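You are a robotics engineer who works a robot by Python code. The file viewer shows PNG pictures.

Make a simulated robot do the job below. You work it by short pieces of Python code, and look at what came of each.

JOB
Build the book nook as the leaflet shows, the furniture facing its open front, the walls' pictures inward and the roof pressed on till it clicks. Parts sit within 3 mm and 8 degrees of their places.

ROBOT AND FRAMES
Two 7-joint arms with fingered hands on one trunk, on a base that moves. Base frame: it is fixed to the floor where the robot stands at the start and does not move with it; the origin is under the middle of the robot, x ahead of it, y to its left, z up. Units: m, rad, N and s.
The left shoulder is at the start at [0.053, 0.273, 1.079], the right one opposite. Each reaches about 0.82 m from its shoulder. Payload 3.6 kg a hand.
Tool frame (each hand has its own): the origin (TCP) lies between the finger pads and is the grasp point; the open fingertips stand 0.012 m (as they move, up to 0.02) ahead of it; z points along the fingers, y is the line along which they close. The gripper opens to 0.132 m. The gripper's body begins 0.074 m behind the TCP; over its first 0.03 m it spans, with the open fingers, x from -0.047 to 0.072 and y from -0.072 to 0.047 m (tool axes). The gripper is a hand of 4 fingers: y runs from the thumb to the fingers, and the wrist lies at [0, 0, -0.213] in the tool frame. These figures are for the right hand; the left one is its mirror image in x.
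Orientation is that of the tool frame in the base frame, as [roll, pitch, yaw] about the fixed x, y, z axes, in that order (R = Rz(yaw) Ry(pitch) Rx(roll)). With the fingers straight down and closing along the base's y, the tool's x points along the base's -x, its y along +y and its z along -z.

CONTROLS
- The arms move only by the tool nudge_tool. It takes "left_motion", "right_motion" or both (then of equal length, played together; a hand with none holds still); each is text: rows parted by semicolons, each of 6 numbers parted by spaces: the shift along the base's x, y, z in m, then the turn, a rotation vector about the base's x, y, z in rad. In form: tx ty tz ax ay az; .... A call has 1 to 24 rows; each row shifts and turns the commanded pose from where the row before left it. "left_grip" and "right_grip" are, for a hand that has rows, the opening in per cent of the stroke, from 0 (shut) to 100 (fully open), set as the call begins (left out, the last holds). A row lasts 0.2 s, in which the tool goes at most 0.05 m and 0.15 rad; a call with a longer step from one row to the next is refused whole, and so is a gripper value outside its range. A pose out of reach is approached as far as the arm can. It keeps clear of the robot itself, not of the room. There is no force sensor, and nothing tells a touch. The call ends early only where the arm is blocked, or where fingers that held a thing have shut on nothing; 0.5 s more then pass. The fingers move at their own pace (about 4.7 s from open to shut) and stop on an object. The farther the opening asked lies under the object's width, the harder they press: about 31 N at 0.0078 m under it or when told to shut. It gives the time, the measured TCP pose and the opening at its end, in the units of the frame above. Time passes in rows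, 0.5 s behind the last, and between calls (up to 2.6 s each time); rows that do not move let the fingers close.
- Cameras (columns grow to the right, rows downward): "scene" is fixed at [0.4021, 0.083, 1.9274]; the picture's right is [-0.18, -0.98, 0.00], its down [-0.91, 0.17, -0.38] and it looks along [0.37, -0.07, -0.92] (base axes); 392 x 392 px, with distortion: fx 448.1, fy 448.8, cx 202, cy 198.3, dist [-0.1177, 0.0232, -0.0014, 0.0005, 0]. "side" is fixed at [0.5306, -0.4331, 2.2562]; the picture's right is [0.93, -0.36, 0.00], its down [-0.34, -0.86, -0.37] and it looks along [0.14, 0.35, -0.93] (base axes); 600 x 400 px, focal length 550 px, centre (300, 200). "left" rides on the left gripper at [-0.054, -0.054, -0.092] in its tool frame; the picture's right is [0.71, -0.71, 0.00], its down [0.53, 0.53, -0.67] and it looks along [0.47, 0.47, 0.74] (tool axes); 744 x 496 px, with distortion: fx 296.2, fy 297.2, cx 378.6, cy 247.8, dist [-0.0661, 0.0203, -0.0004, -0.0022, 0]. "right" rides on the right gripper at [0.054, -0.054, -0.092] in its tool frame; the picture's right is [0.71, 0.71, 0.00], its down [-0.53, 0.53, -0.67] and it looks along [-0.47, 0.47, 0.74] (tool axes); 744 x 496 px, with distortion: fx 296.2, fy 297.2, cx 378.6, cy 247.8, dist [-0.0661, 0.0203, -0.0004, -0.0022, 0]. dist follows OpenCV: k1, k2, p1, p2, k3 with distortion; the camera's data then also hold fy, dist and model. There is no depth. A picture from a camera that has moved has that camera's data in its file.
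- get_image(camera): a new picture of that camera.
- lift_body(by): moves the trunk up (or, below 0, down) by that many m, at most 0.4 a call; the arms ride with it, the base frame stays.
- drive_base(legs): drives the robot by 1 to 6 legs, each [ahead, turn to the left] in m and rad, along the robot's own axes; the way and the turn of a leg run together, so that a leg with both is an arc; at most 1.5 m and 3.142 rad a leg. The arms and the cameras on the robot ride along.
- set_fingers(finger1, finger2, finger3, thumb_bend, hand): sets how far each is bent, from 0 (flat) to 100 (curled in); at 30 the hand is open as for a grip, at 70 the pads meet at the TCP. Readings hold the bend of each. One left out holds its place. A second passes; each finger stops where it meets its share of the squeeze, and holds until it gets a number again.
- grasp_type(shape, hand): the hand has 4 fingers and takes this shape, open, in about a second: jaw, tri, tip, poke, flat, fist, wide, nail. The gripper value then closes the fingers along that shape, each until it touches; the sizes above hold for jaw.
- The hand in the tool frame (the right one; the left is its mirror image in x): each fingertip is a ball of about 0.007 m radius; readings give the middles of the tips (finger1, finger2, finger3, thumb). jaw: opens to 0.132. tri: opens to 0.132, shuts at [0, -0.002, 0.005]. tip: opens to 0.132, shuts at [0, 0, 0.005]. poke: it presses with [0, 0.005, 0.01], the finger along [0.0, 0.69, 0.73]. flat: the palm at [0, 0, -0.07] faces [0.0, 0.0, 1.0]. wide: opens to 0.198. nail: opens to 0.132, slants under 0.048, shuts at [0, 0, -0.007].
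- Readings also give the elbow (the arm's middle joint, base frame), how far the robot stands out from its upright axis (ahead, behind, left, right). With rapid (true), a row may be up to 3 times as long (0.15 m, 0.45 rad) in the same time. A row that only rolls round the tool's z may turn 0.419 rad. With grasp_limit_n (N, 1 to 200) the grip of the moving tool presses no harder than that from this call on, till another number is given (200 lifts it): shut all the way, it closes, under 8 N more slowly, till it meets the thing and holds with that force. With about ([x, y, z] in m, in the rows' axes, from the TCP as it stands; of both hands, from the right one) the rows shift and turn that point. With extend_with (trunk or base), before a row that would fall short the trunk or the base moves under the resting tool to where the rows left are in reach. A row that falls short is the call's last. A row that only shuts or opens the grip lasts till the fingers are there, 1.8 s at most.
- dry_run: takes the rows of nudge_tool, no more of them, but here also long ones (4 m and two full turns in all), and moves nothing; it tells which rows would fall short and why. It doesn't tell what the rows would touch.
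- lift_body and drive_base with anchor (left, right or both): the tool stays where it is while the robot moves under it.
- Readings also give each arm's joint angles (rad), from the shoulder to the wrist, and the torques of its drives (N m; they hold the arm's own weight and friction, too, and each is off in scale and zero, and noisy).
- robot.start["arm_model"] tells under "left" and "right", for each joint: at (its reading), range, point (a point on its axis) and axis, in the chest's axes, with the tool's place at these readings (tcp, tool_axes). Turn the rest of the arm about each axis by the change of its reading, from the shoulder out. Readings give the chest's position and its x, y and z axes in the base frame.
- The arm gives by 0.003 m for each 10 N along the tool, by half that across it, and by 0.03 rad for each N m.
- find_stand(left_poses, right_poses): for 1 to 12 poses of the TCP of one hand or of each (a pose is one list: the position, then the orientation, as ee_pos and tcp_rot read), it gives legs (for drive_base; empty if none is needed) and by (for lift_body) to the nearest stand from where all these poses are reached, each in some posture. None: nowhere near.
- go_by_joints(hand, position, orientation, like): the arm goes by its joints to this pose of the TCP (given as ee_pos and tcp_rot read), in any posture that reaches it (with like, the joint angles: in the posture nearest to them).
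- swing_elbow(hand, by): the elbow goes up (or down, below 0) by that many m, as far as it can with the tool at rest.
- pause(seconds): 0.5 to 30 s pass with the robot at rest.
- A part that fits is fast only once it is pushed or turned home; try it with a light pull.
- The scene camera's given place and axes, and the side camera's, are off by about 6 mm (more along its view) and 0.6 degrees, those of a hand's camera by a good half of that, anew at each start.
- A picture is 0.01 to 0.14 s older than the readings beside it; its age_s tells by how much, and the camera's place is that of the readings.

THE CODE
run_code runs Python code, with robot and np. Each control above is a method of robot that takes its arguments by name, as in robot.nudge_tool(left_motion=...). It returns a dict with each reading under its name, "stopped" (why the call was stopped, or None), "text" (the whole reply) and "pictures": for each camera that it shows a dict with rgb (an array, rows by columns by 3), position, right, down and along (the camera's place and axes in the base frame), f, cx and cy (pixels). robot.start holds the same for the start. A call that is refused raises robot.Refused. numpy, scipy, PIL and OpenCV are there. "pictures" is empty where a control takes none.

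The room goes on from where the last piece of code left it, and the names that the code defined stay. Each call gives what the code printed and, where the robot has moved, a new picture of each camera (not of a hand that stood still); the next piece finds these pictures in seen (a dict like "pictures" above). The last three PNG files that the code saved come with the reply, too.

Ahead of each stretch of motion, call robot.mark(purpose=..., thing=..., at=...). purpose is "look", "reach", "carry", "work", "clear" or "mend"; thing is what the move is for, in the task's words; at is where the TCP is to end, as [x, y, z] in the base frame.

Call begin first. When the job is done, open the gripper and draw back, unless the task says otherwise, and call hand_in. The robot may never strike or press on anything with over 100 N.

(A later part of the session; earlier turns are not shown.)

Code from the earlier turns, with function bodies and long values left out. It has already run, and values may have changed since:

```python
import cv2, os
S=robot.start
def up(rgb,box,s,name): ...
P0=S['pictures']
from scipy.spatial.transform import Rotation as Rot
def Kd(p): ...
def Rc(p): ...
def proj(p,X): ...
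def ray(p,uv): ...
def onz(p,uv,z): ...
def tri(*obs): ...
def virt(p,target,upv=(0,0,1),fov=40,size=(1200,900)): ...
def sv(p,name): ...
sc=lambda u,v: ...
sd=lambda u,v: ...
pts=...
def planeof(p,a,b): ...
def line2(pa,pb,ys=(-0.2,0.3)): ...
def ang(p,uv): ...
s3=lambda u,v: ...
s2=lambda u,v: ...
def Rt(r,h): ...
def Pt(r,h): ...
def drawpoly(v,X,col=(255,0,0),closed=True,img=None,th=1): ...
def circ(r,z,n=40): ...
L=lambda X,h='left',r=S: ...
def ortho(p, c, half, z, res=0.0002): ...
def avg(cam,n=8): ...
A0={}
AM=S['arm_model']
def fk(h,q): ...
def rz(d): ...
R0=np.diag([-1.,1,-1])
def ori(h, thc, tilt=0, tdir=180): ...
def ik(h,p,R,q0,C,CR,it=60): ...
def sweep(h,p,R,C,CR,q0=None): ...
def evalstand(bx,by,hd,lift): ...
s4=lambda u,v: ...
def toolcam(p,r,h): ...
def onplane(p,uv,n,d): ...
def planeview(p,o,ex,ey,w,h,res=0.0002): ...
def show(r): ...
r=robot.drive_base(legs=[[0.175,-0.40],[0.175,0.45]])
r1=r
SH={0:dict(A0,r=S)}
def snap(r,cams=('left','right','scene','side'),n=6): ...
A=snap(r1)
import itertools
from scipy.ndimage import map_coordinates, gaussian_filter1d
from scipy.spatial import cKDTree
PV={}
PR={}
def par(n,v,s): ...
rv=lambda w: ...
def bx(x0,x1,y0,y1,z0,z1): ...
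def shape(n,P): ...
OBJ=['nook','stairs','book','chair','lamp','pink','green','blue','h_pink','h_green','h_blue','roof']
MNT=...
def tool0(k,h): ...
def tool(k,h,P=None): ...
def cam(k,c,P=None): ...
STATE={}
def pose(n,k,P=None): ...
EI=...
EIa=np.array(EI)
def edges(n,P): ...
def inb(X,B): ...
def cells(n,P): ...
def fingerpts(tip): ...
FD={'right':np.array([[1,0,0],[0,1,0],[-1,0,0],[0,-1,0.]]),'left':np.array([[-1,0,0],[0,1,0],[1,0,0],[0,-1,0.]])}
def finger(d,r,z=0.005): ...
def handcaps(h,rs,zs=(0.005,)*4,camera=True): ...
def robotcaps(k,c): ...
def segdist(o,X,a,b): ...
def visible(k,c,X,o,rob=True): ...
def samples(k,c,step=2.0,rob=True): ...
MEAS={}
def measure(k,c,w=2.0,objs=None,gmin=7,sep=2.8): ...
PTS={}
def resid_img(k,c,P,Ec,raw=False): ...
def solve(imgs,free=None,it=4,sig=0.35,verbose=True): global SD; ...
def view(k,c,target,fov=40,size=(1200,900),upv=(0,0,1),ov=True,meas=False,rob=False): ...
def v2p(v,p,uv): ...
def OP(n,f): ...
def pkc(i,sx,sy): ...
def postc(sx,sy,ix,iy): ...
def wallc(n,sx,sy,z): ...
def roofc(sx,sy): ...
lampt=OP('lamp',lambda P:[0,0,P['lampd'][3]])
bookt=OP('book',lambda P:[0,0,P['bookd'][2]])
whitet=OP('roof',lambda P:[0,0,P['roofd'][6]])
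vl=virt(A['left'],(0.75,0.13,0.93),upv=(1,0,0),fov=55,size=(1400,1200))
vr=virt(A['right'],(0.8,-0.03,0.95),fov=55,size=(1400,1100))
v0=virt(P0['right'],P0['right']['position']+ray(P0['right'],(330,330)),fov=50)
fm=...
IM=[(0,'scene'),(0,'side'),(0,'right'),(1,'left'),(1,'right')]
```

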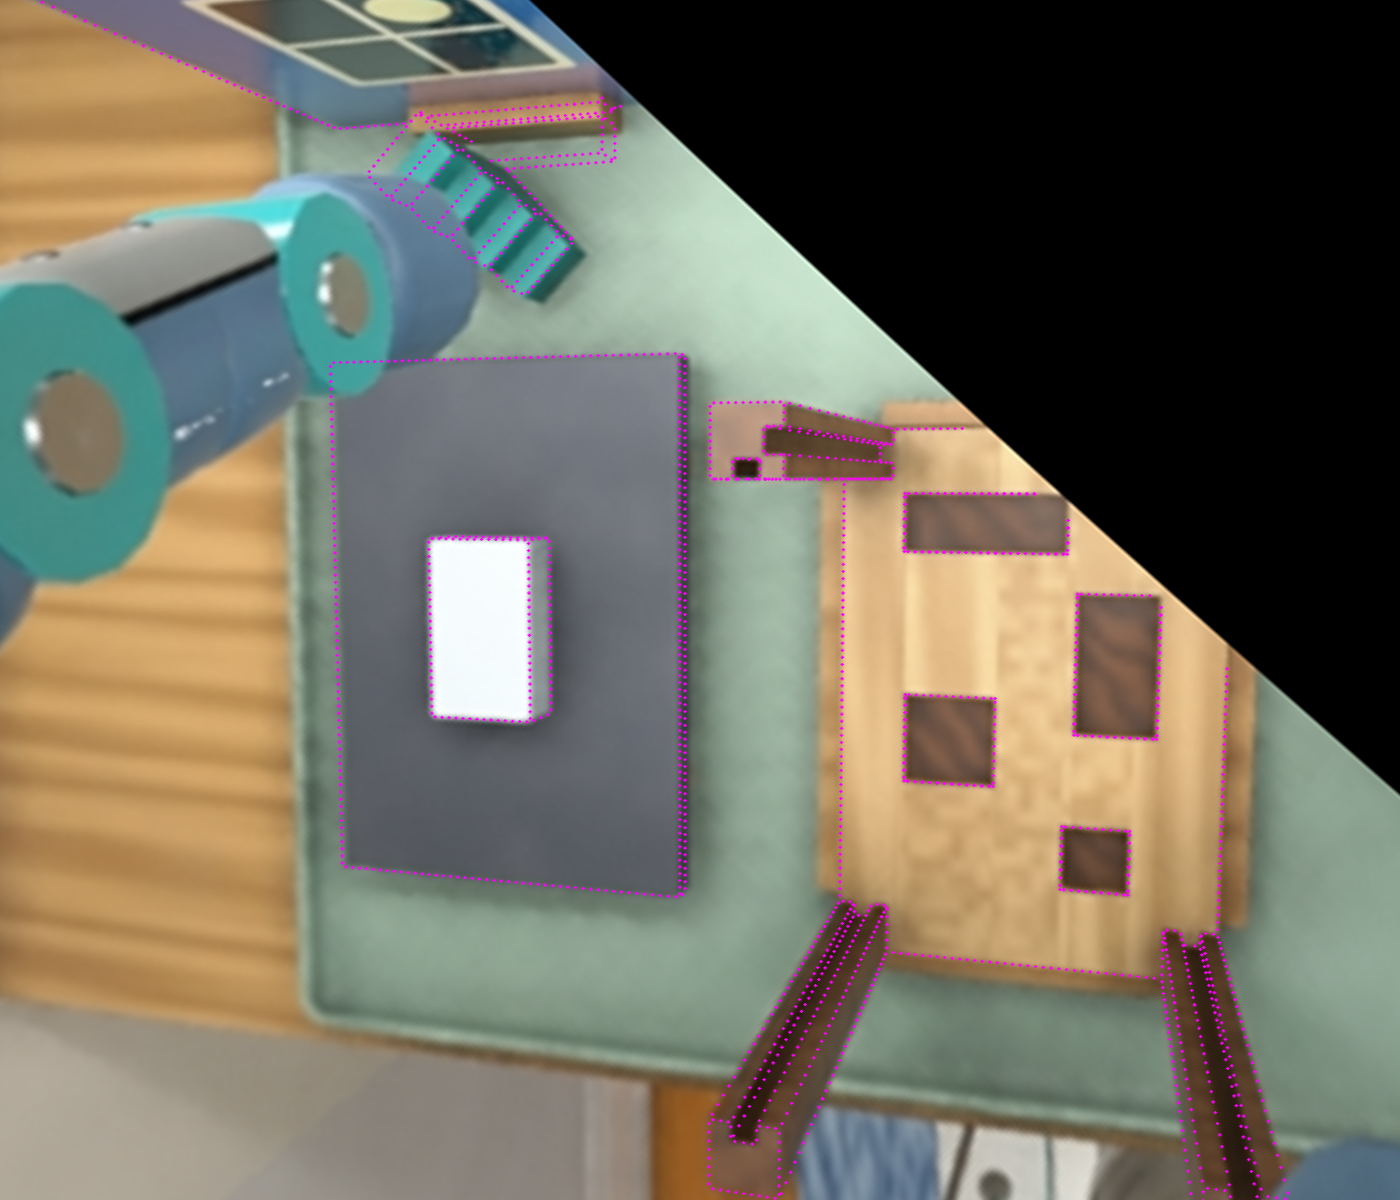

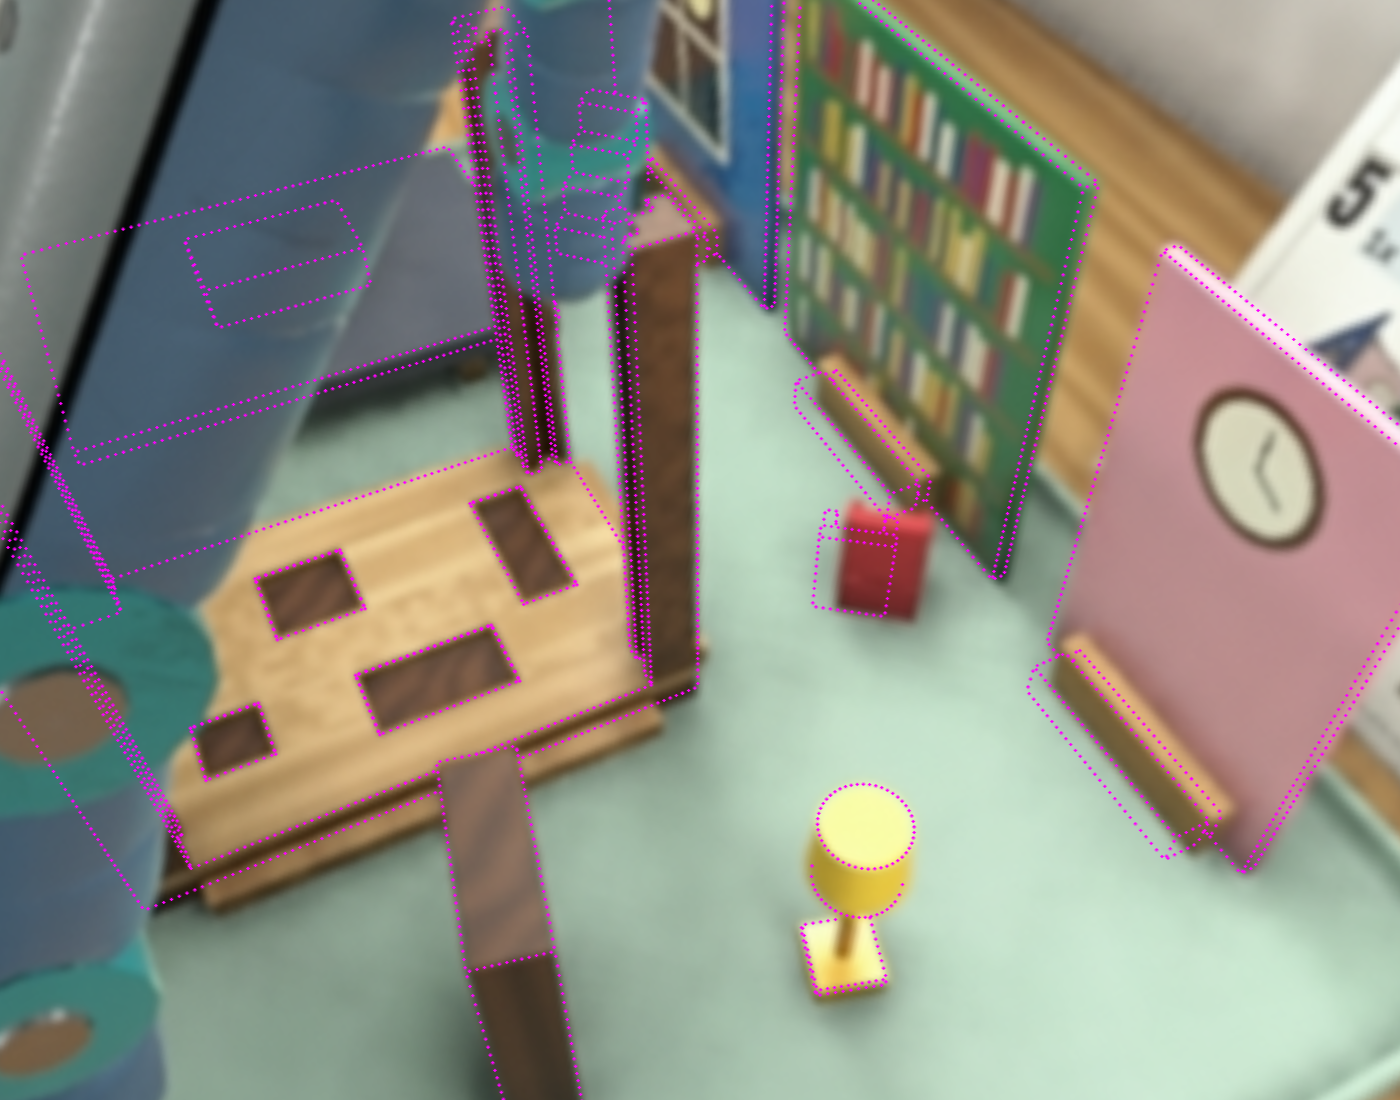

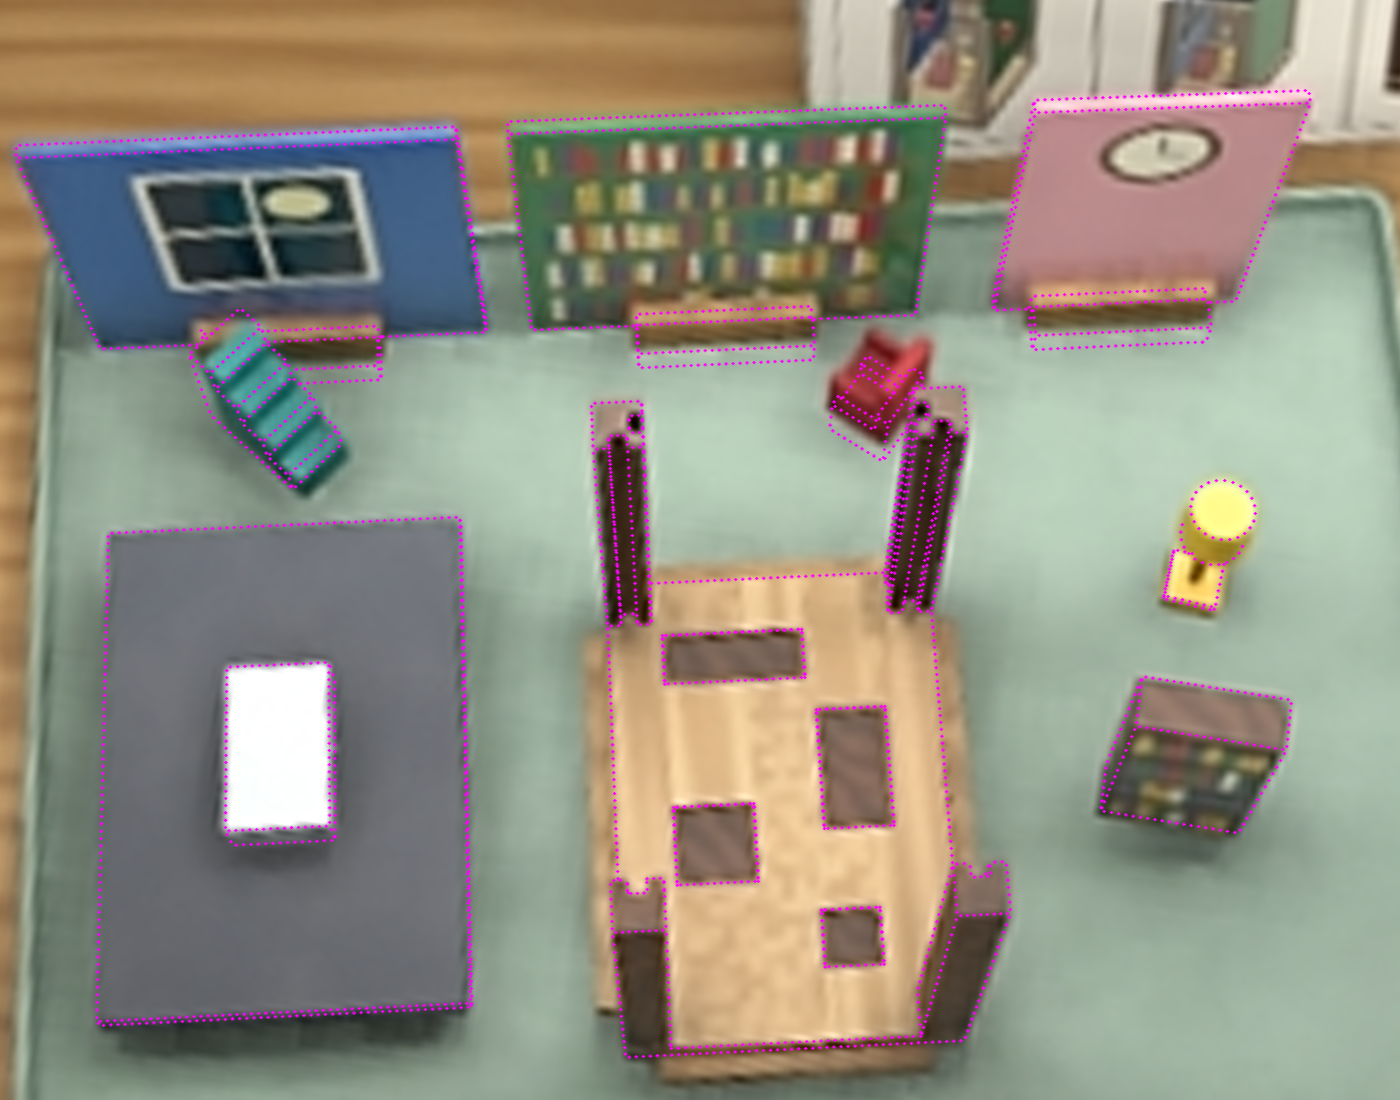

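```python
up(A['left']['rgb'],(100,30,670,460),3,'a.png')
VV={}
def grid(items,name,ncol=3,**kw):
    ims=[]
    for i,(k,c,tg,half) in enumerate(items):
        p=cam(k,c); d=np.linalg.norm(np.array(tg)-p['position']); v=view(k,c,tg,np.degrees(2*np.arctan(half/d)),kw.get('size',(500,500)),ov=kw.get('ov',False),rob=kw.get('rob',False))
        cv2.putText(v['rgb'],'%d %s'%(k,c),(5,15),0,0.5,(255,0,0)); VV[name,i]=(k,c,v); ims.append(v['rgb'])
    while len(ims)%ncol: ims.append(ims[0]*0)
    VV[name]=(ncol,kw.get('size',(500,500)))
    sv(np.vstack([np.hstack(ims[i:i+ncol]) for i in range(0,len(ims),ncol)]),name+'.png')
def click(name,u,v):
    ncol,(w,h)=VV[name]; k,c,vv=VV[name,int(v//h)*ncol+int(u//w)]; return k,c,v2p(vv,vv['src'],(u%w,v%h))
def addpt(name,f,u,v):
    k,c,uv=click(name,u,v); PTS.setdefault((k,c),[]).append((f,uv))
grid([(0,'scene',(0.873,0.21,0.9),0.045),(0,'side',(0.873,0.21,0.9),0.045),(1,'left',(0.873,0.21,0.9),0.045),(0,'scene',(0.874,-0.012,0.895),0.035),(0,'side',(0.874,-0.012,0.895),0.035),(1,'right',(0.874,-0.012,0.895),0.035)],'b')
```

```text
at 4 s; pictures: a.png, b.png
```

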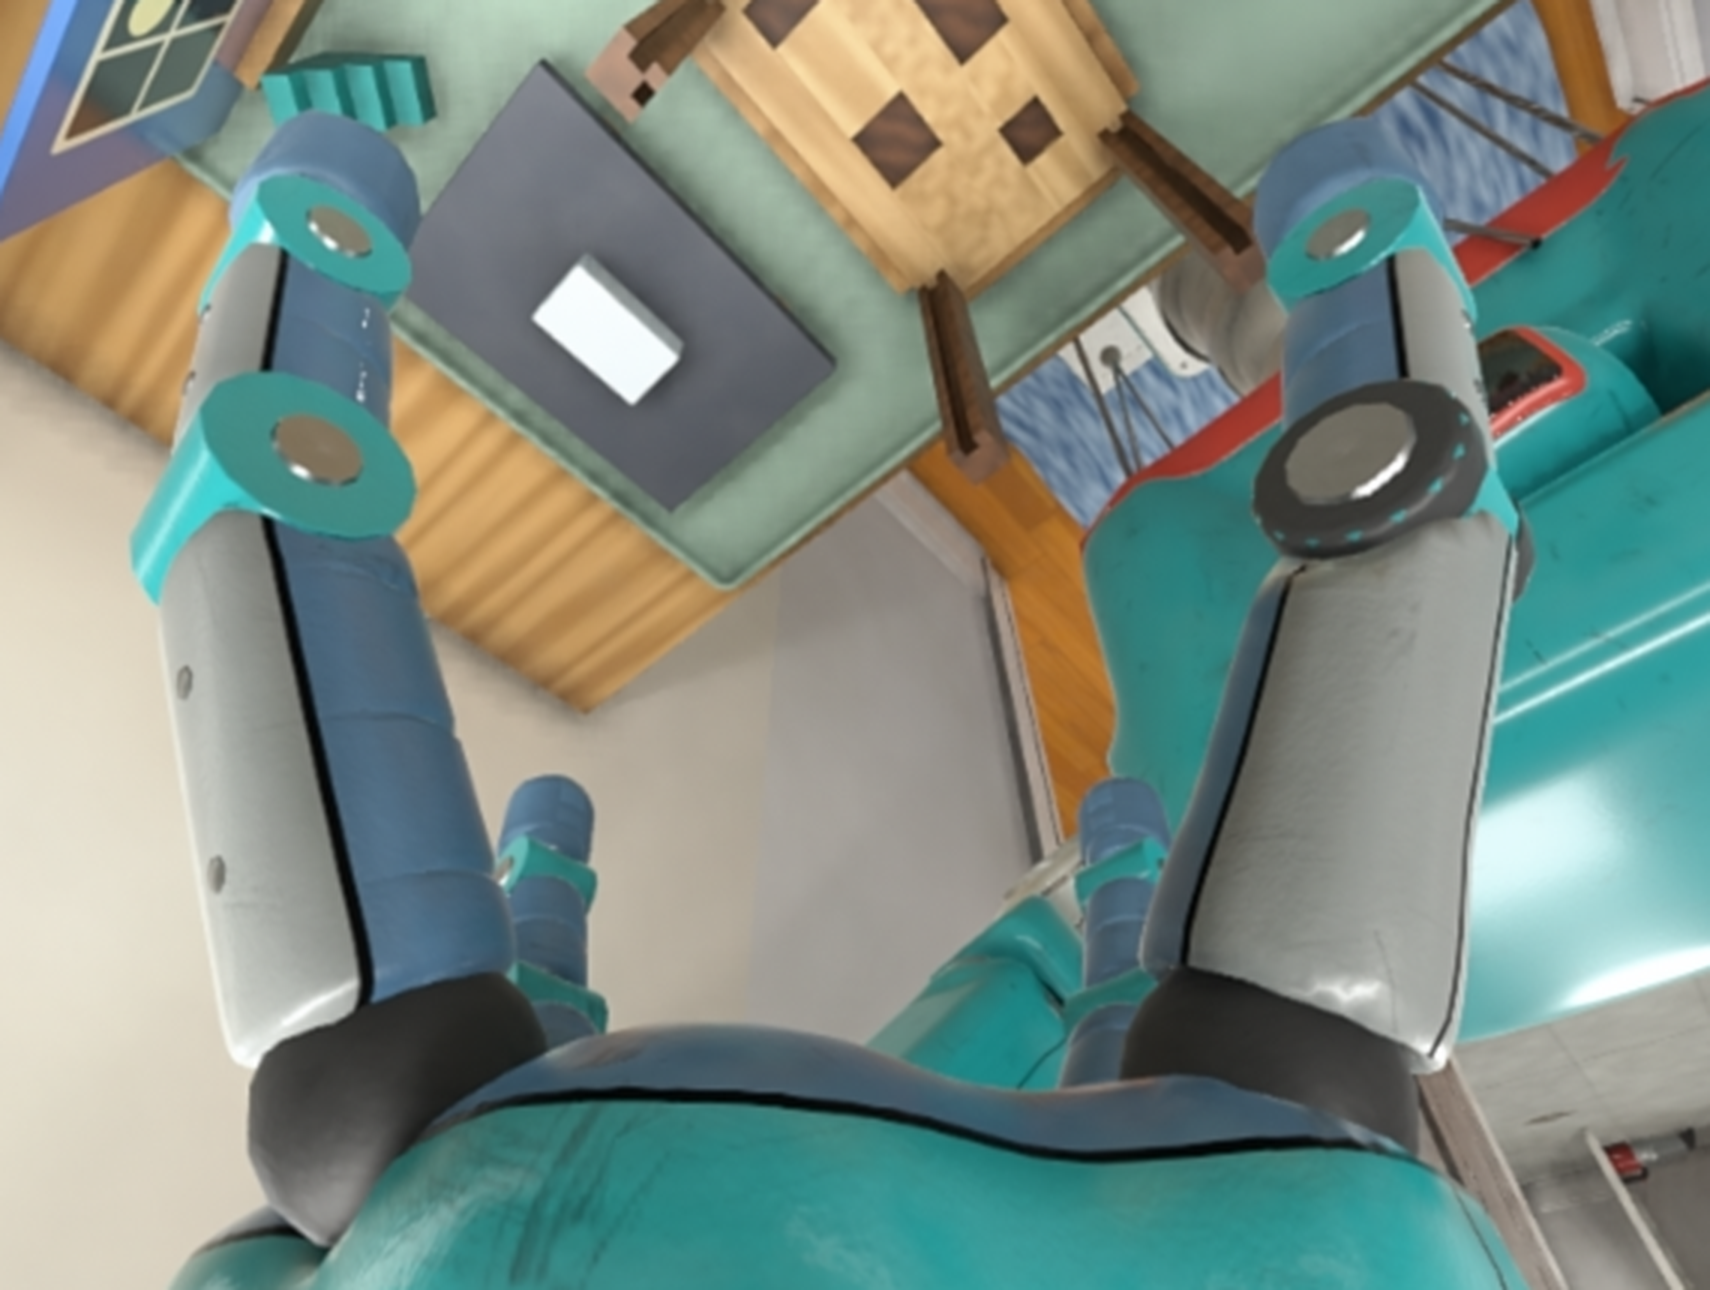

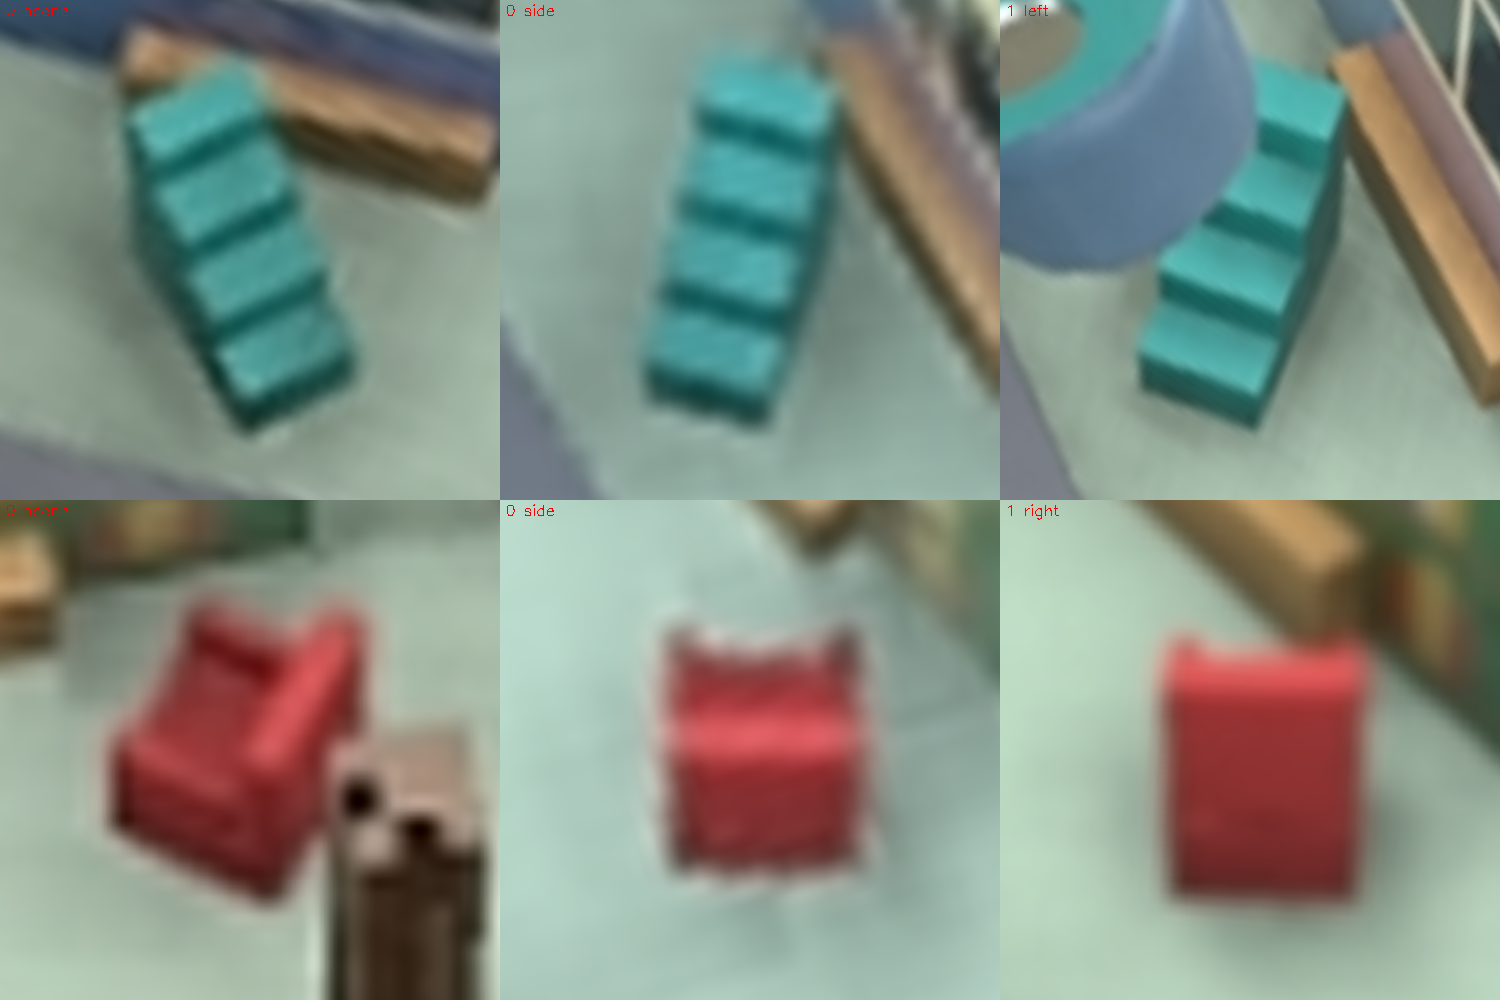

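```python
def stp(x,y,z): return OP('stairs',lambda P:P['stairsd']*[x,y,z])
def chp(x,y,zi): return OP('chair',lambda P:[x*P['chaird'][0],y*P['chaird'][1],0 if zi is None else P['chaird'][zi]])
def hop(y,z): return OP('h_blue',lambda P:[-P['holdd'][2],y*P['holdd'][3],z*P['holdd'][4]])
PTS.clear()
for f,u,v in [(stp(-1,-1,0),1256,430),(stp(-1,1,0),1141,387),(stp(-1,-1,.25),1254,396),(stp(1,-1,1),1347,92),(stp(.5,-1,1),1328,139),(stp(-1,1,0),246,436),(stp(-1,-1,0),356,377),(stp(1,1,1),130,113),(stp(1,-1,1),243,57),(stp(1,1,1),706,57),(stp(1,-1,1),835,85),(stp(-1,-1,0),768,428),
 (chp(1,-1,None),1170,900),(chp(1,1,None),1357,905),(chp(1,-1,2),1163,693),(chp(1,1,2),1370,693),(chp(1,-1,None),272,906),(chp(-1,-1,None),112,828),(chp(-1,-1,4),115,745),(chp(1,-1,2),272,772),(chp(1,1,2),365,617),(chp(-1,1,4),200,597),(chp(1,-1,None),668,872),(chp(1,1,None),863,872),(chp(-1,-1,4),668,628),
 (hop(1,1),1332,55),(hop(-1,1),1486,372),(hop(-1,0),1486,405),(hop(-1,1),480,165),(hop(-1,0),475,205)]: addpt('b',f,u,v)
def reprior(n,s=None): PR[n]=(PV[n].copy(),PR[n][1] if s is None else np.broadcast_to(np.array(s,float),PV[n].shape).copy())
reprior('zm',0.05)
for n in ('nook','stairs','book','chair','lamp','roof'): reprior(n,[.05,.05,.2])
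for n in ('pink','green','blue'): reprior(n,[.05,.05,.02,.02])
par('holdd',[0.9135,0.003,0.011,0.034,0.018],[.0015,.0002,.003,.003,.005])
par('nookd',[0.0854,0.0586,0.012,0.002,0.158,0.016,0.006,0.0045,0.008],[.003,.003,.003,.0005,.004,.001,.001,.001,.001])
par('disc',[0.0695,-0.012,0.0085,0.059,-0.038,0.009],[.001,.002,.001,.002,.002,.001])
def discp(h,i,j,side):
    def g(P,k):
        r,z,w=P['disc'][3*j:3*j+3]; R,t=tool(k,h,P); return t+R@(FD[h][i]*r+np.array(side)*w+[0,0,z])
    return g
c3=lambda u,v:np.array([100+(u+.5)/3-.5,30+(v+.5)/3-.5])
DP={(0,'right'):[(discp('right',3,0,(1,0,0)),c3(301,191)),(discp('right',0,1,(0,-1,0)),c3(1427,428)),(discp('right',0,0,(0,-1,0)),c3(1383,200)),(discp('right',2,0,(0,-1,0)),c3(492,883)),(discp('right',1,0,(1,0,0)),c3(1188,882)),(discp('right',1,1,(1,0,0)),c3(1208,1027))],
(1,'left'):[(discp('left',3,0,(-1,0,0)),c3(1338,233)),(discp('left',0,1,(0,-1,0)),c3(318,450)),(discp('left',0,0,(0,-1,0)),c3(340,231)),(discp('left',1,0,(-1,0,0)),c3(504,869)),(discp('left',2,0,(0,-1,0)),c3(1164,872))]}
for kk in DP: PTS.setdefault(kk,[]).extend(DP[kk]*2)
o2=[n for n in OBJ if n not in('stairs','chair') and n[:2]!='h_']
for k,c in IM: measure(k,c,1.2,o2)
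solve(IM,it=3)
PTS.clear()
for kk in DP: PTS[kk]=DP[kk]*2
for w in (1.2,1.0):
    for k,c in IM: measure(k,c,w,sep=2.4)
    solve(IM,it=2)
for n in SD: print(n,PV[n],SD[n])
for kk in DP: print([ (proj(cam(*kk),f(PV,kk[0]))[0]-u).round(1) for f,u in DP[kk]])
grid([(0,'scene',(0.873,0.21,0.9),0.045),(0,'side',(0.873,0.21,0.9),0.045),(1,'left',(0.873,0.21,0.9),0.045),(0,'scene',(0.874,-0.012,0.895),0.035),(0,'side',(0.874,-0.012,0.895),0.035),(1,'right',(0.874,-0.012,0.895),0.035)],'b',ov=True)
cs,cd=cam(0,'scene'),cam(0,'side')
line2(planeof(cs,s3(0,364),s3(1170,176)),planeof(cd,s2(617,0),s2(1000,797)))
line2(planeof(cs,s3(0,48),s3(260,0)),planeof(cd,s2(637,0),s2(1027,797)))
print(onz(cs,s3(72,1016),0.875),onz(cs,s3(1170,200),0.875),onz(cs,s3(1020,360),0.875))
```

```text
{(0, 'scene'): (558, 0.13), (0, 'side'): (375, 0.12), (0, 'right'): (432, 0.22), (1, 'left'): (870, 0.09), (1, 'right'): (540, 0.21)}
{(0, 'scene'): (595, 0.13), (0, 'side'): (392, 0.15), (0, 'right'): (490, 0.26), (1, 'left'): (1014, 0.1), (1, 'right'): (827, 0.2)}
{(0, 'scene'): (645, 0.12), (0, 'side'): (396, 0.14), (0, 'right'): (454, 0.25), (1, 'left'): (1025, 0.09), (1, 'right'): (818, 0.19)}
zm [0.8723] [0.0016]
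nook [0.7224 0.0352 0.0002] [0.0005 0.0007 0.0009]
nookd [0.0857 0.0588 0.0133 0.0005 0.1588 0.0158 0.0057 0.0042 0.0079] [0.0002 0.0001 0.0003 0.0002 0.0004 0.0001 0.0001 0.0001 0.0001]
pk [ 0.0559  0.014   0.0093  0.0252  0.0122 -0.0269  0.0222  0.0123 -0.0138  0.024   0.0142  0.0142 -0.0496 -0.0219  0.0102  0.0102] [0.0002 0.0001 0.0001 0.0001 0.0001 0.0001 0.0001 0.0001 0.0001 0.0001 0.0001 0.0001 0.0002 0.0001 0.0001 0.0001]
stairs [0.8776 0.2123 0.7785] [0.0007 0.0009 0.0077]
stairsd [0.022  0.0119 0.0521] [0.0003 0.0001 0.0009]
book [ 0.7208 -0.1045 -0.2164] [0.0005 0.0007 0.0053]
bookd [0.0087 0.0247 0.097 ] [0.0001 0.0001 0.0005]
chair [ 0.8827 -0.0105  4.0683] [0.0008 0.0008 0.0224]
chaird [0.0138 0.0134 0.0427 0.0146 0.022  0.0062 0.004 ] [0.0004 0.0001 0.0005 0.0023 0.003  0.0005 0.003 ]
lamp [ 0.8033 -0.1215 -0.3148] [0.0006 0.0007 0.0299]
lampd [0.0093 0.0056 0.0472 0.0709 0.0113] [0.0001 0.0008 0.0006 0.0005 0.0001]
pink [ 0.9208 -0.104  -0.0053 -0.0245] [0.0008 0.0007 0.0053 0.0034]
green [ 0.9209  0.0455 -0.0043 -0.0212] [0.0008 0.0008 0.0027 0.003 ]
blue [ 0.9209  0.2093 -0.0002 -0.0245] [0.0008 0.0009 0.0017 0.0016]
walld [0.0024 0.0463 0.0734 0.1553] [0.0001 0.0002 0.0002 0.0005]
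holdd [0.9152 0.003  0.0062 0.0341 0.0202] [0.0008 0.0002 0.0005 0.0004 0.0005]
roof [0.7426 0.2093 0.    ] [0.0005 0.0009 0.0026]
roofd [0.0898 0.064  0.0251 0.0021 0.0298 0.0178 0.0179] [0.0002 0.0002 0.0004 0.0015 0.0001 0.0001 0.0003]
m_left [-0.0002  0.0008 -0.0016 -0.0065  0.0002 -0.0033] [0.0002 0.0008 0.0012 0.0013 0.0013 0.001 ]
m_right [-0.0012  0.0014  0.005  -0.0002  0.0046 -0.0007] [0.0001 0.0008 0.0011 0.0011 0.0011 0.0009]
m_scene [ 0.0022 -0.0003  0.0152 -0.0007 -0.0026  0.0069] [0.0014 0.0015 0.0022 0.0013 0.0012 0.0008]
m_side [ 0.0036  0.0006  0.0033 -0.0056  0.0057 -0.0081] [0.0022 0.0026 0.0029 0.0018 0.0016 0.0011]
disc [ 0.0692 -0.012   0.0066  0.059  -0.0388  0.0071] [0.0006 0.0012 0.0001 0.0005 0.0012 0.0002]
e0right [ 0.0003 -0.     -0.0004 -0.0024  0.0009 -0.0008] [0.0007 0.0005 0.0006 0.0011 0.0011 0.0011]
e1left [-0.0007 -0.0007  0.0009 -0.0002 -0.0008 -0.0008] [0.0007 0.0006 0.0005 0.0013 0.0013 0.0011]
e1right [-0.0001  0.0008 -0.0004  0.0005 -0.0001  0.0016] [0.0006 0.0006 0.0005 0.0011 0.0011 0.001 ]
[array([0.5, 0.1]), array([-0.3, -0.1]), array([ 0.4, -0.7]), array([0.1, 0.4]), array([-0.9,  0.3]), array([-0.2,  0.6])]
[array([-0.6,  0.6]), array([-0.1, -0.2]), array([-0.1, -0.6]), array([0.6, 0.4]), array([ 0.9, -0.1])]
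[ 0.8624 -0.2     1.2875]
[0.8669 0.3    1.2825]
[ 0.7755 -0.2     1.5867]
[0.7812 0.3    1.5781]
[0.5658 0.4705 0.875 ] [ 1.1334 -0.6168  0.875 ] [ 0.9838 -0.4095  0.875 ]
at 4 s; pictures: b.png
```

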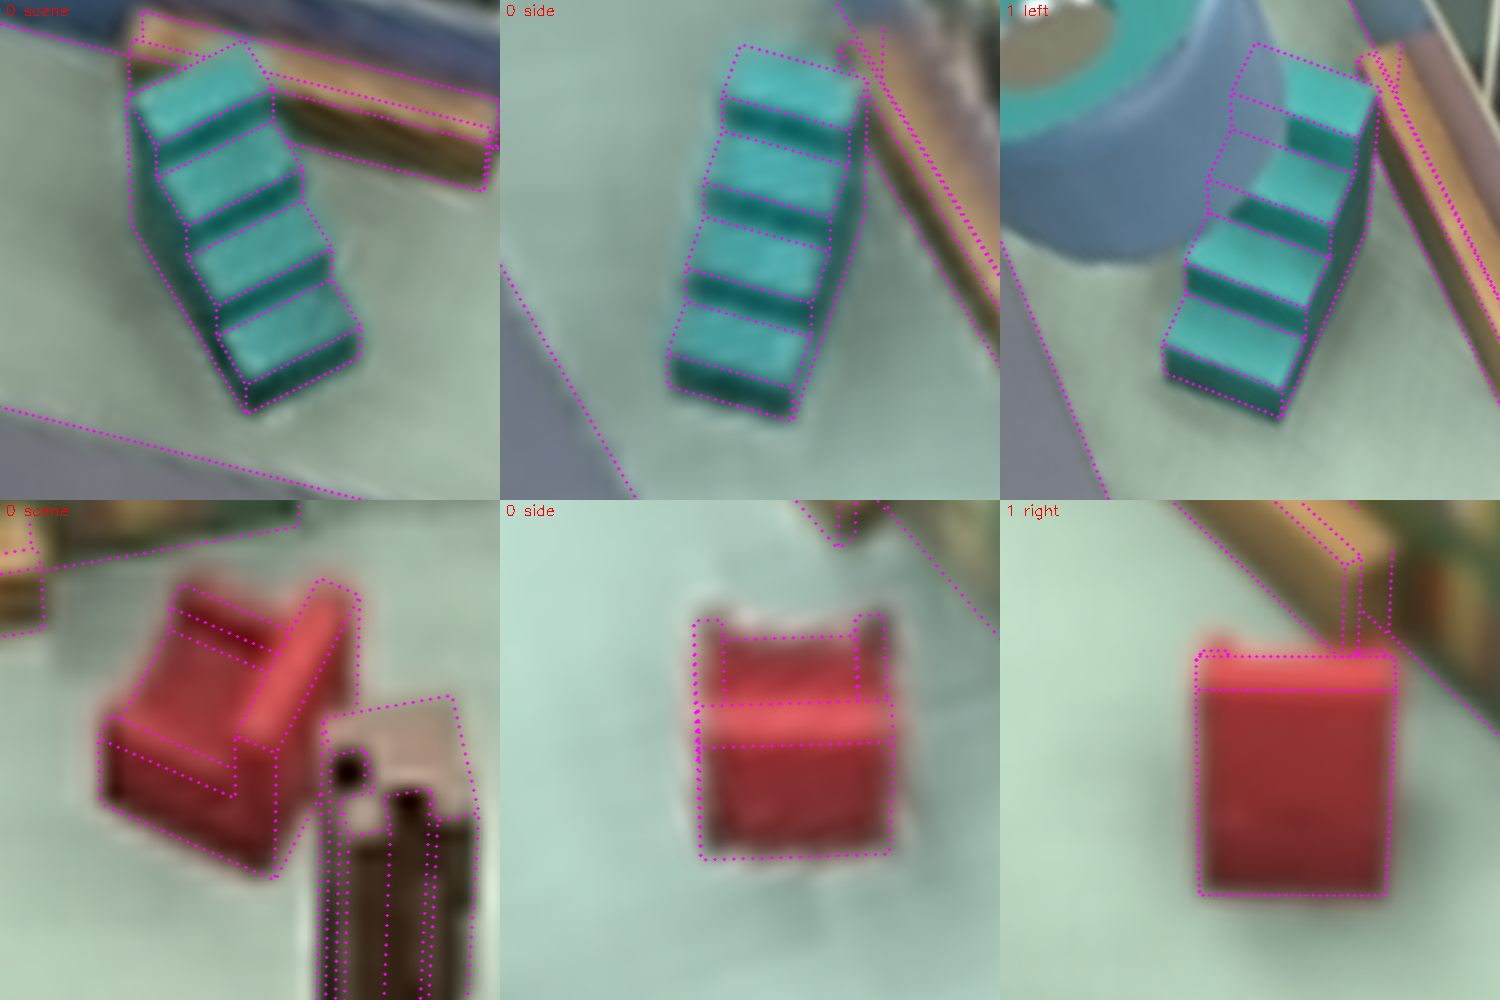

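```python
par('holdd',[0.9205,0.003,0.0115,0.034,0.02],[.01,.0002,.0007,.003,.005])
def sdbox(X,B):
    c=(B[:,0]+B[:,1])/2; h=(B[:,1]-B[:,0])/2; q=abs(X[:,None]-c)-h
    return (np.linalg.norm(np.maximum(q,0),axis=2)+np.minimum(q.max(2),0)).min(1)
def world(skip=(),placed=()):
    W={}
    for n in OBJ:
        if n in skip: continue
        W[n]=(*(goal(n) if n in placed else pose(n,None)),cells(n,PV) if n!='nook' else np.array(shape(n,PV)[0]))
    I=np.eye(3);z=np.zeros(3); zm=PV['zm'][0]
    W['table']=(I,z,np.array([bx(0.565,1.2,-0.7,0.5,0.8,zm)])); W['shelf']=(I,z,np.array([bx(0.86,1.2,-0.7,0.5,1.28,1.31),bx(0.773,1.2,-.7,.5,1.575,1.61)]))
    W['leaflet']=(I,z,np.array([bx(0.98,1.1,-0.42,0.05,zm,1.2)]))
    return W
def goal(n):
    R,t=pose('nook',None); a,b,zf,pd,H,ps,gw,gd,go=PV['nookd']
    if n in('book','stairs','chair','lamp'):
        i=('book','stairs','chair','lamp').index(n); return R,t+R@[PV['pk'][4*i],PV['pk'][4*i+1],-pd]
    if n=='pink': return R,t+R@[a-go,0,0]
    if n=='green': return R@rz(-90),t+R@[0,-b+go,0]
    if n=='blue': return R@rz(90),t+R@[0,b-go,0]
    if n=='roof': return R,t+R@[0,0,H+PV['roofd'][3]]
def handpts(h,rs,zs=(0.005,)*4):
    X=[];Q=[]
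    for a,b,q in handcaps(h,rs,zs)+[(np.array([0,0,-0.213]),np.array([0,0,-0.2131]),0.05)]:
        m=int(np.linalg.norm(b-a)/0.005)+2; X.append(np.linspace(a,b,m)); Q.append(np.full(m,q))
    return np.concatenate(X),np.concatenate(Q)
def clear(HP,R,t,W):
    X=HP[0]@R.T+t; return {n:(sdbox((X-to)@Ro,B)-HP[1]).min() for n,(Ro,to,B) in W.items()}
def cmin(d,n=3): return [(k,round(v*1000,1)) for k,v in sorted(((k,float(v)) for k,v in d.items()),key=lambda a:a[1])[:n]]
def search(h,n,gl,rs,thcs,placed=(),tilts=(0,5,8,11,14,17,20,25)):
    W=world((n,),placed); HP=handpts(h,rs); Ro,to=pose(n,None); Rg,tg=goal(n)
    W1={k:v for k,v in W.items() if clear(HP,R0,to+Ro@gl,{k:v})[k]<0.09}; W2={k:v for k,v in W.items() if clear(HP,R0,tg+Rg@gl,{k:v})[k]<0.09}
    for thc in thcs:
        for tl in tilts:
            best=None
            for td in range(0,360,10) if tl else [0]:
                R=ori(h,thc,tl,td); t=to+Ro@gl-R[:,2]*0.005; R2=Rg@Ro.T@R; t2=tg+Rg@gl-R2[:,2]*0.005
                a=clear(HP,R,t,W1); b=clear(HP,R2,t2,W2); m=min(min(a.values()),min(b.values()))
                if best is None or m>best[0]: best=(m,td,cmin(a,2),cmin(b,2))
            print(thc,tl,*best[1:])
search('left','stairs',np.array([0.011,0,0.036]),[0.024]*4,[-90,180])
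print()
search('left','stairs',np.array([0.004,0,0.03]),[0.035,0.024,0.035,0.024],[-90,180])
```

```text
-90 0 0 [('blue', -10.1), ('h_blue', 9.8)] [('nook', 7.0), ('book', 37.3)]
-90 5 180 [('blue', -6.7), ('h_blue', 11.2)] [('nook', 9.8), ('book', 39.1)]
-90 8 180 [('blue', -4.5), ('h_blue', 12.1)] [('nook', 11.6), ('table', 39.0)]
-90 11 180 [('blue', -2.3), ('h_blue', 12.9)] [('nook', 8.8), ('table', 38.1)]
-90 14 180 [('blue', 0.0), ('h_blue', 13.8)] [('nook', 3.5), ('table', 37.2)]
-90 17 160 [('blue', 1.2), ('h_blue', 12.7)] [('nook', 4.5), ('table', 35.0)]
-90 20 160 [('blue', 2.1), ('h_blue', 13.3)] [('nook', 2.0), ('table', 33.9)]
-90 25 150 [('blue', 2.7), ('h_blue', 12.4)] [('nook', 5.5), ('table', 31.5)]
180 0 0 [('blue', -10.1), ('h_blue', 9.8)] [('nook', 7.0), ('book', 37.3)]
180 5 180 [('blue', -6.7), ('h_blue', 11.2)] [('nook', 9.8), ('book', 39.1)]
180 8 180 [('blue', -4.5), ('h_blue', 12.1)] [('nook', 7.6), ('table', 39.0)]
180 11 180 [('blue', -2.3), ('h_blue', 12.9)] [('nook', 4.2), ('table', 38.1)]
180 14 180 [('blue', 0.0), ('h_blue', 13.8)] [('nook', 1.0), ('table', 37.2)]
180 17 170 [('blue', 1.7), ('h_blue', 13.8)] [('nook', 1.7), ('table', 35.6)]
180 20 160 [('blue', 2.1), ('h_blue', 13.3)] [('nook', 4.2), ('table', 33.9)]
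180 25 160 [('blue', 3.6), ('h_blue', 14.1)] [('nook', 3.2), ('table', 32.1)]

-90 0 0 [('blue', -9.3), ('h_blue', 3.2)] [('nook', 9.0), ('book', 29.8)]
-90 5 180 [('blue', -5.7), ('h_blue', 5.3)] [('nook', 12.3), ('book', 31.8)]
-90 8 180 [('blue', -3.4), ('h_blue', 6.5)] [('nook', 9.2), ('table', 31.9)]
-90 11 170 [('blue', -1.2), ('h_blue', 8.6)] [('nook', 3.8), ('table', 29.8)]
-90 14 160 [('blue', -0.2), ('roof', 7.1)] [('nook', 0.7), ('table', 27.6)]
-90 17 150 [('blue', 0.6), ('roof', 5.7)] [('nook', 2.6), ('table', 25.4)]
-90 20 140 [('blue', 1.1), ('roof', 4.9)] [('nook', 7.6), ('table', 23.4)]
-90 25 140 [('roof', 2.9), ('blue', 3.1)] [('nook', 7.2), ('table', 20.6)]
180 0 0 [('blue', -9.3), ('h_blue', 3.2)] [('nook', 7.1), ('table', 35.3)]
180 5 180 [('blue', -5.7), ('h_blue', 5.3)] [('nook', 4.5), ('table', 33.2)]
180 8 180 [('blue', -3.4), ('h_blue', 6.5)] [('nook', 0.6), ('table', 31.9)]
180 11 170 [('blue', -1.4), ('h_blue', 7.0)] [('nook', -0.3), ('table', 31.5)]
180 14 160 [('blue', -0.7), ('h_blue', 6.7)] [('nook', 0.5), ('table', 30.1)]
180 17 150 [('blue', -0.4), ('h_blue', 5.8)] [('nook', 3.1), ('table', 28.5)]
180 20 150 [('blue', 0.4), ('h_blue', 6.3)] [('nook', 2.7), ('table', 27.4)]
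180 25 150 [('blue', 1.8), ('h_blue', 7.1)] [('nook', 3.7), ('table', 25.5)]
at 4 s; pictures: none, as the robot has not moved
```

```python
def autors(h,n,Rl,tl,gap=0.004):
    B=cells(n,PV); rs=[]
    for d in FD[h]:
        for r in np.arange(0.012,0.075,0.002):
            f=finger(d,r); X=np.concatenate([np.linspace(f[1],f[2],5),np.linspace(f[2],f[3],5)])@Rl.T+tl
            if sdbox(X,B).min()-0.007>gap: break
        rs.append(r)
    return rs
def search2(h,n,gls,thcs,tilts,tds,placed=(),top=14,gap=0.004):
    W=world((n,),placed); Ro,to=pose(n,None); Rg,tg=goal(n); HP=handpts(h,[0.04]*4); out=[]
    W1={k:v for k,v in W.items() if clear(HP,R0,to+Ro@gls[0],{k:v})[k]<0.06}; W2={k:v for k,v in W.items() if clear(HP,R0,tg+Rg@gls[0],{k:v})[k]<0.06}
    for gl in gls:
      for thc in thcs:
        for tl in tilts:
            best=None
            for td in tds:
                R=ori(h,thc,tl,td); t=to+Ro@gl-R[:,2]*0.005; R2=Rg@Ro.T@R; t2=tg+Rg@gl-R2[:,2]*0.005
                rs=autors(h,n,Ro.T@R,Ro.T@(t-to),gap); HP=handpts(h,rs)
                a=clear(HP,R,t,W1); b=clear(HP,R2,t2,W2); m=min(min(a.values()),min(b.values()))
                if best is None or m>best[0]: best=(m,gl,thc,tl,td,np.round(rs,3),cmin(a,2),cmin(b,2))
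            out.append(best)
    for o in sorted(out,key=lambda a:-a[0])[:top]: print(*o[1:])
search2('left','stairs',[np.array(g) for g in ([0.011,0,0.036],[0.0055,0,0.031],[0.0055,0,0.0235],[-0.003,0,0.02],[0.0165,0,0.046])],[-90,90,180],(10,14,18,22,26),range(150,240,10),top=30)
```

```text
[0.0055 0.     0.031 ] 90 26 170 [0.026 0.036 0.026 0.03 ] [('roof', 5.4), ('blue', 5.6)] [('nook', 6.7), ('table', 27.0)]
[0.0055 0.     0.031 ] 180 26 150 [0.028 0.026 0.028 0.026] [('blue', 4.7), ('roof', 8.4)] [('nook', 5.3), ('table', 25.3)]
[0.0055 0.     0.031 ] 90 22 180 [0.024 0.036 0.024 0.03 ] [('blue', 4.6), ('roof', 5.8)] [('nook', 5.8), ('table', 26.8)]
[0.011 0.    0.036] 90 26 190 [0.024 0.046 0.024 0.024] [('roof', 4.4), ('blue', 4.7)] [('nook', 11.4), ('table', 24.8)]
[0.0055 0.     0.031 ] 180 22 150 [0.028 0.026 0.028 0.026] [('blue', 3.7), ('h_blue', 8.5)] [('nook', 4.2), ('table', 26.9)]
[0.011 0.    0.036] 90 22 190 [0.024 0.036 0.024 0.024] [('blue', 3.3), ('roof', 11.0)] [('nook', 5.5), ('table', 30.3)]
[0.011 0.    0.036] 180 26 160 [0.034 0.026 0.024 0.026] [('blue', 3.9), ('roof', 14.0)] [('nook', 3.2), ('table', 31.0)]
[0.0055 0.     0.0235] 180 26 150 [0.038 0.026 0.028 0.026] [('roof', 3.2), ('h_blue', 3.2)] [('nook', 4.5), ('table', 17.8)]
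[0.0055 0.     0.031 ] 90 18 190 [0.024 0.036 0.024 0.03 ] [('blue', 3.1), ('roof', 6.6)] [('nook', 4.9), ('table', 27.2)]
[0.011 0.    0.036] -90 26 150 [0.026 0.024 0.026 0.032] [('blue', 2.9), ('h_blue', 12.5)] [('nook', 5.3), ('table', 30.3)]
[0.0055 0.     0.0235] 180 22 150 [0.038 0.026 0.028 0.026] [('h_blue', 2.8), ('blue', 3.8)] [('nook', 4.2), ('table', 19.4)]
[0.0055 0.     0.031 ] -90 18 150 [0.026 0.028 0.026 0.028] [('blue', 2.7), ('h_blue', 8.0)] [('nook', 3.6), ('table', 28.6)]
[0.0055 0.     0.031 ] 180 18 150 [0.028 0.026 0.028 0.026] [('blue', 2.7), ('h_blue', 8.0)] [('nook', 4.4), ('table', 28.6)]
[0.011 0.    0.036] 180 22 160 [0.034 0.026 0.024 0.026] [('blue', 2.7), ('h_blue', 13.6)] [('nook', 3.5), ('table', 32.5)]
[0.0055 0.     0.0235] -90 18 150 [0.026 0.028 0.026 0.036] [('h_blue', 2.4), ('blue', 2.9)] [('nook', 3.6), ('table', 21.1)]
[0.0055 0.     0.0235] 180 18 150 [0.036 0.026 0.028 0.026] [('h_blue', 2.4), ('blue', 2.9)] [('nook', 4.4), ('table', 21.1)]
[0.011 0.    0.036] -90 22 150 [0.026 0.024 0.026 0.032] [('blue', 1.9), ('h_blue', 12.1)] [('nook', 7.0), ('table', 31.9)]
[0.0055 0.     0.0235] -90 14 160 [0.024 0.028 0.024 0.038] [('blue', 1.8), ('h_blue', 2.8)] [('nook', 2.1), ('table', 23.6)]
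[0.0055 0.     0.0235] 180 14 160 [0.038 0.024 0.028 0.024] [('blue', 1.8), ('h_blue', 2.8)] [('nook', 2.0), ('table', 23.6)]
[-0.003  0.     0.02 ] -90 10 200 [0.024 0.038 0.024 0.032] [('roof', 1.7), ('h_blue', 1.8)] [('nook', 6.4), ('table', 20.3)]
[-0.003  0.     0.02 ] 90 10 200 [0.024 0.032 0.024 0.038] [('roof', 1.7), ('h_blue', 1.8)] [('nook', 3.1), ('table', 20.3)]
[0.0055 0.     0.031 ] -90 14 160 [0.024 0.028 0.024 0.028] [('blue', 1.6), ('h_blue', 8.5)] [('nook', 2.1), ('table', 31.1)]
[0.0055 0.     0.031 ] 180 14 160 [0.028 0.024 0.028 0.024] [('blue', 1.6), ('h_blue', 8.5)] [('nook', 2.0), ('table', 31.1)]
[0.011 0.    0.036] 180 18 160 [0.032 0.024 0.024 0.024] [('blue', 1.6), ('h_blue', 12.9)] [('nook', 5.1), ('table', 34.6)]
[0.011 0.    0.036] -90 18 160 [0.024 0.024 0.024 0.032] [('blue', 1.6), ('h_blue', 12.9)] [('nook', 3.7), ('table', 34.6)]
[0.011 0.    0.036] 90 18 200 [0.024 0.036 0.024 0.024] [('blue', 1.6), ('roof', 12.2)] [('nook', 3.0), ('table', 31.2)]
[0.0055 0.     0.0235] 90 14 200 [0.024 0.04  0.024 0.03 ] [('blue', 1.6), ('roof', 2.8)] [('nook', 1.5), ('table', 20.0)]
[0.0055 0.     0.031 ] -90 22 150 [0.026 0.028 0.026 0.028] [('blue', 3.7), ('h_blue', 8.5)] [('nook', 1.5), ('table', 26.9)]
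[0.0055 0.     0.0235] -90 22 150 [0.026 0.028 0.026 0.038] [('h_blue', 2.8), ('blue', 3.8)] [('nook', 1.5), ('table', 19.4)]
[0.0055 0.     0.031 ] 90 14 200 [0.024 0.03  0.024 0.03 ] [('blue', 1.4), ('h_blue', 9.8)] [('nook', 1.5), ('table', 29.7)]
at 4 s; pictures: none, as the robot has not moved
```

```python
robot.mark(purpose="reach",thing="stairs",at=[0.883,0.217,0.912])
r=robot.lift_body(by=0.15,anchor='both')
show(r); LAST=r
```

```text
stopped: None t 6.3
left_ee_pos [0.7359, 0.0688, 1.2207]
left_tcp_rot [3.141, -0.001, -3.098]
left_width 0.132
left_shape jaw
left_bend [30.0, 30.0, 30.0, 30.0]
left_fingertips [[-0.073, -0.0004, 0.0051], [0.0009, 0.0731, 0.0054], [0.0723, -0.0001, 0.0048], [0.0005, -0.074, 0.0038]]
left_joint angles [2.065, 0.937, -1.414, 1.712, -0.991, 1.653, -0.349]
left_joint torques [12.15, 3.81, 5.42, -2.85, 0.12, 0.07, -0.1]
left_elbow [0.6049, 0.3251, 1.3999]
right_ee_pos [0.7456, -0.196, 1.1286]
right_tcp_rot [3.141, -0.003, -3.101]
right_width 0.1317
right_shape jaw
right_bend [30.0, 30.0, 30.0, 30.0]
right_fingertips [[0.0721, 0.0002, 0.0049], [0.0003, 0.0712, 0.005], [-0.0719, 0.0006, 0.0044], [0.0002, -0.0726, 0.0048]]
right_joint angles [2.025, 0.953, -1.613, 1.894, -1.073, 1.388, 2.826]
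right_joint torques [12.72, 2.15, 6.22, -2.04, 0.18, 0.17, -0.16]
right_elbow [0.6452, -0.4657, 1.382]
trunk travel left (down, up) [-0.475, 0.2]
robot x, y, heading [0.346, -0.078, 0.043]
stands out [0.48, 0.254, 0.455, 0.467]
chest position [0.3473, -0.0771, 1.1973]
chest axes [[0.999, 0.0416, -0.0157], [-0.0416, 0.9991, 0.0], [0.0157, 0.0006, 0.9999]]
at 6 s; pictures: scene, side
```

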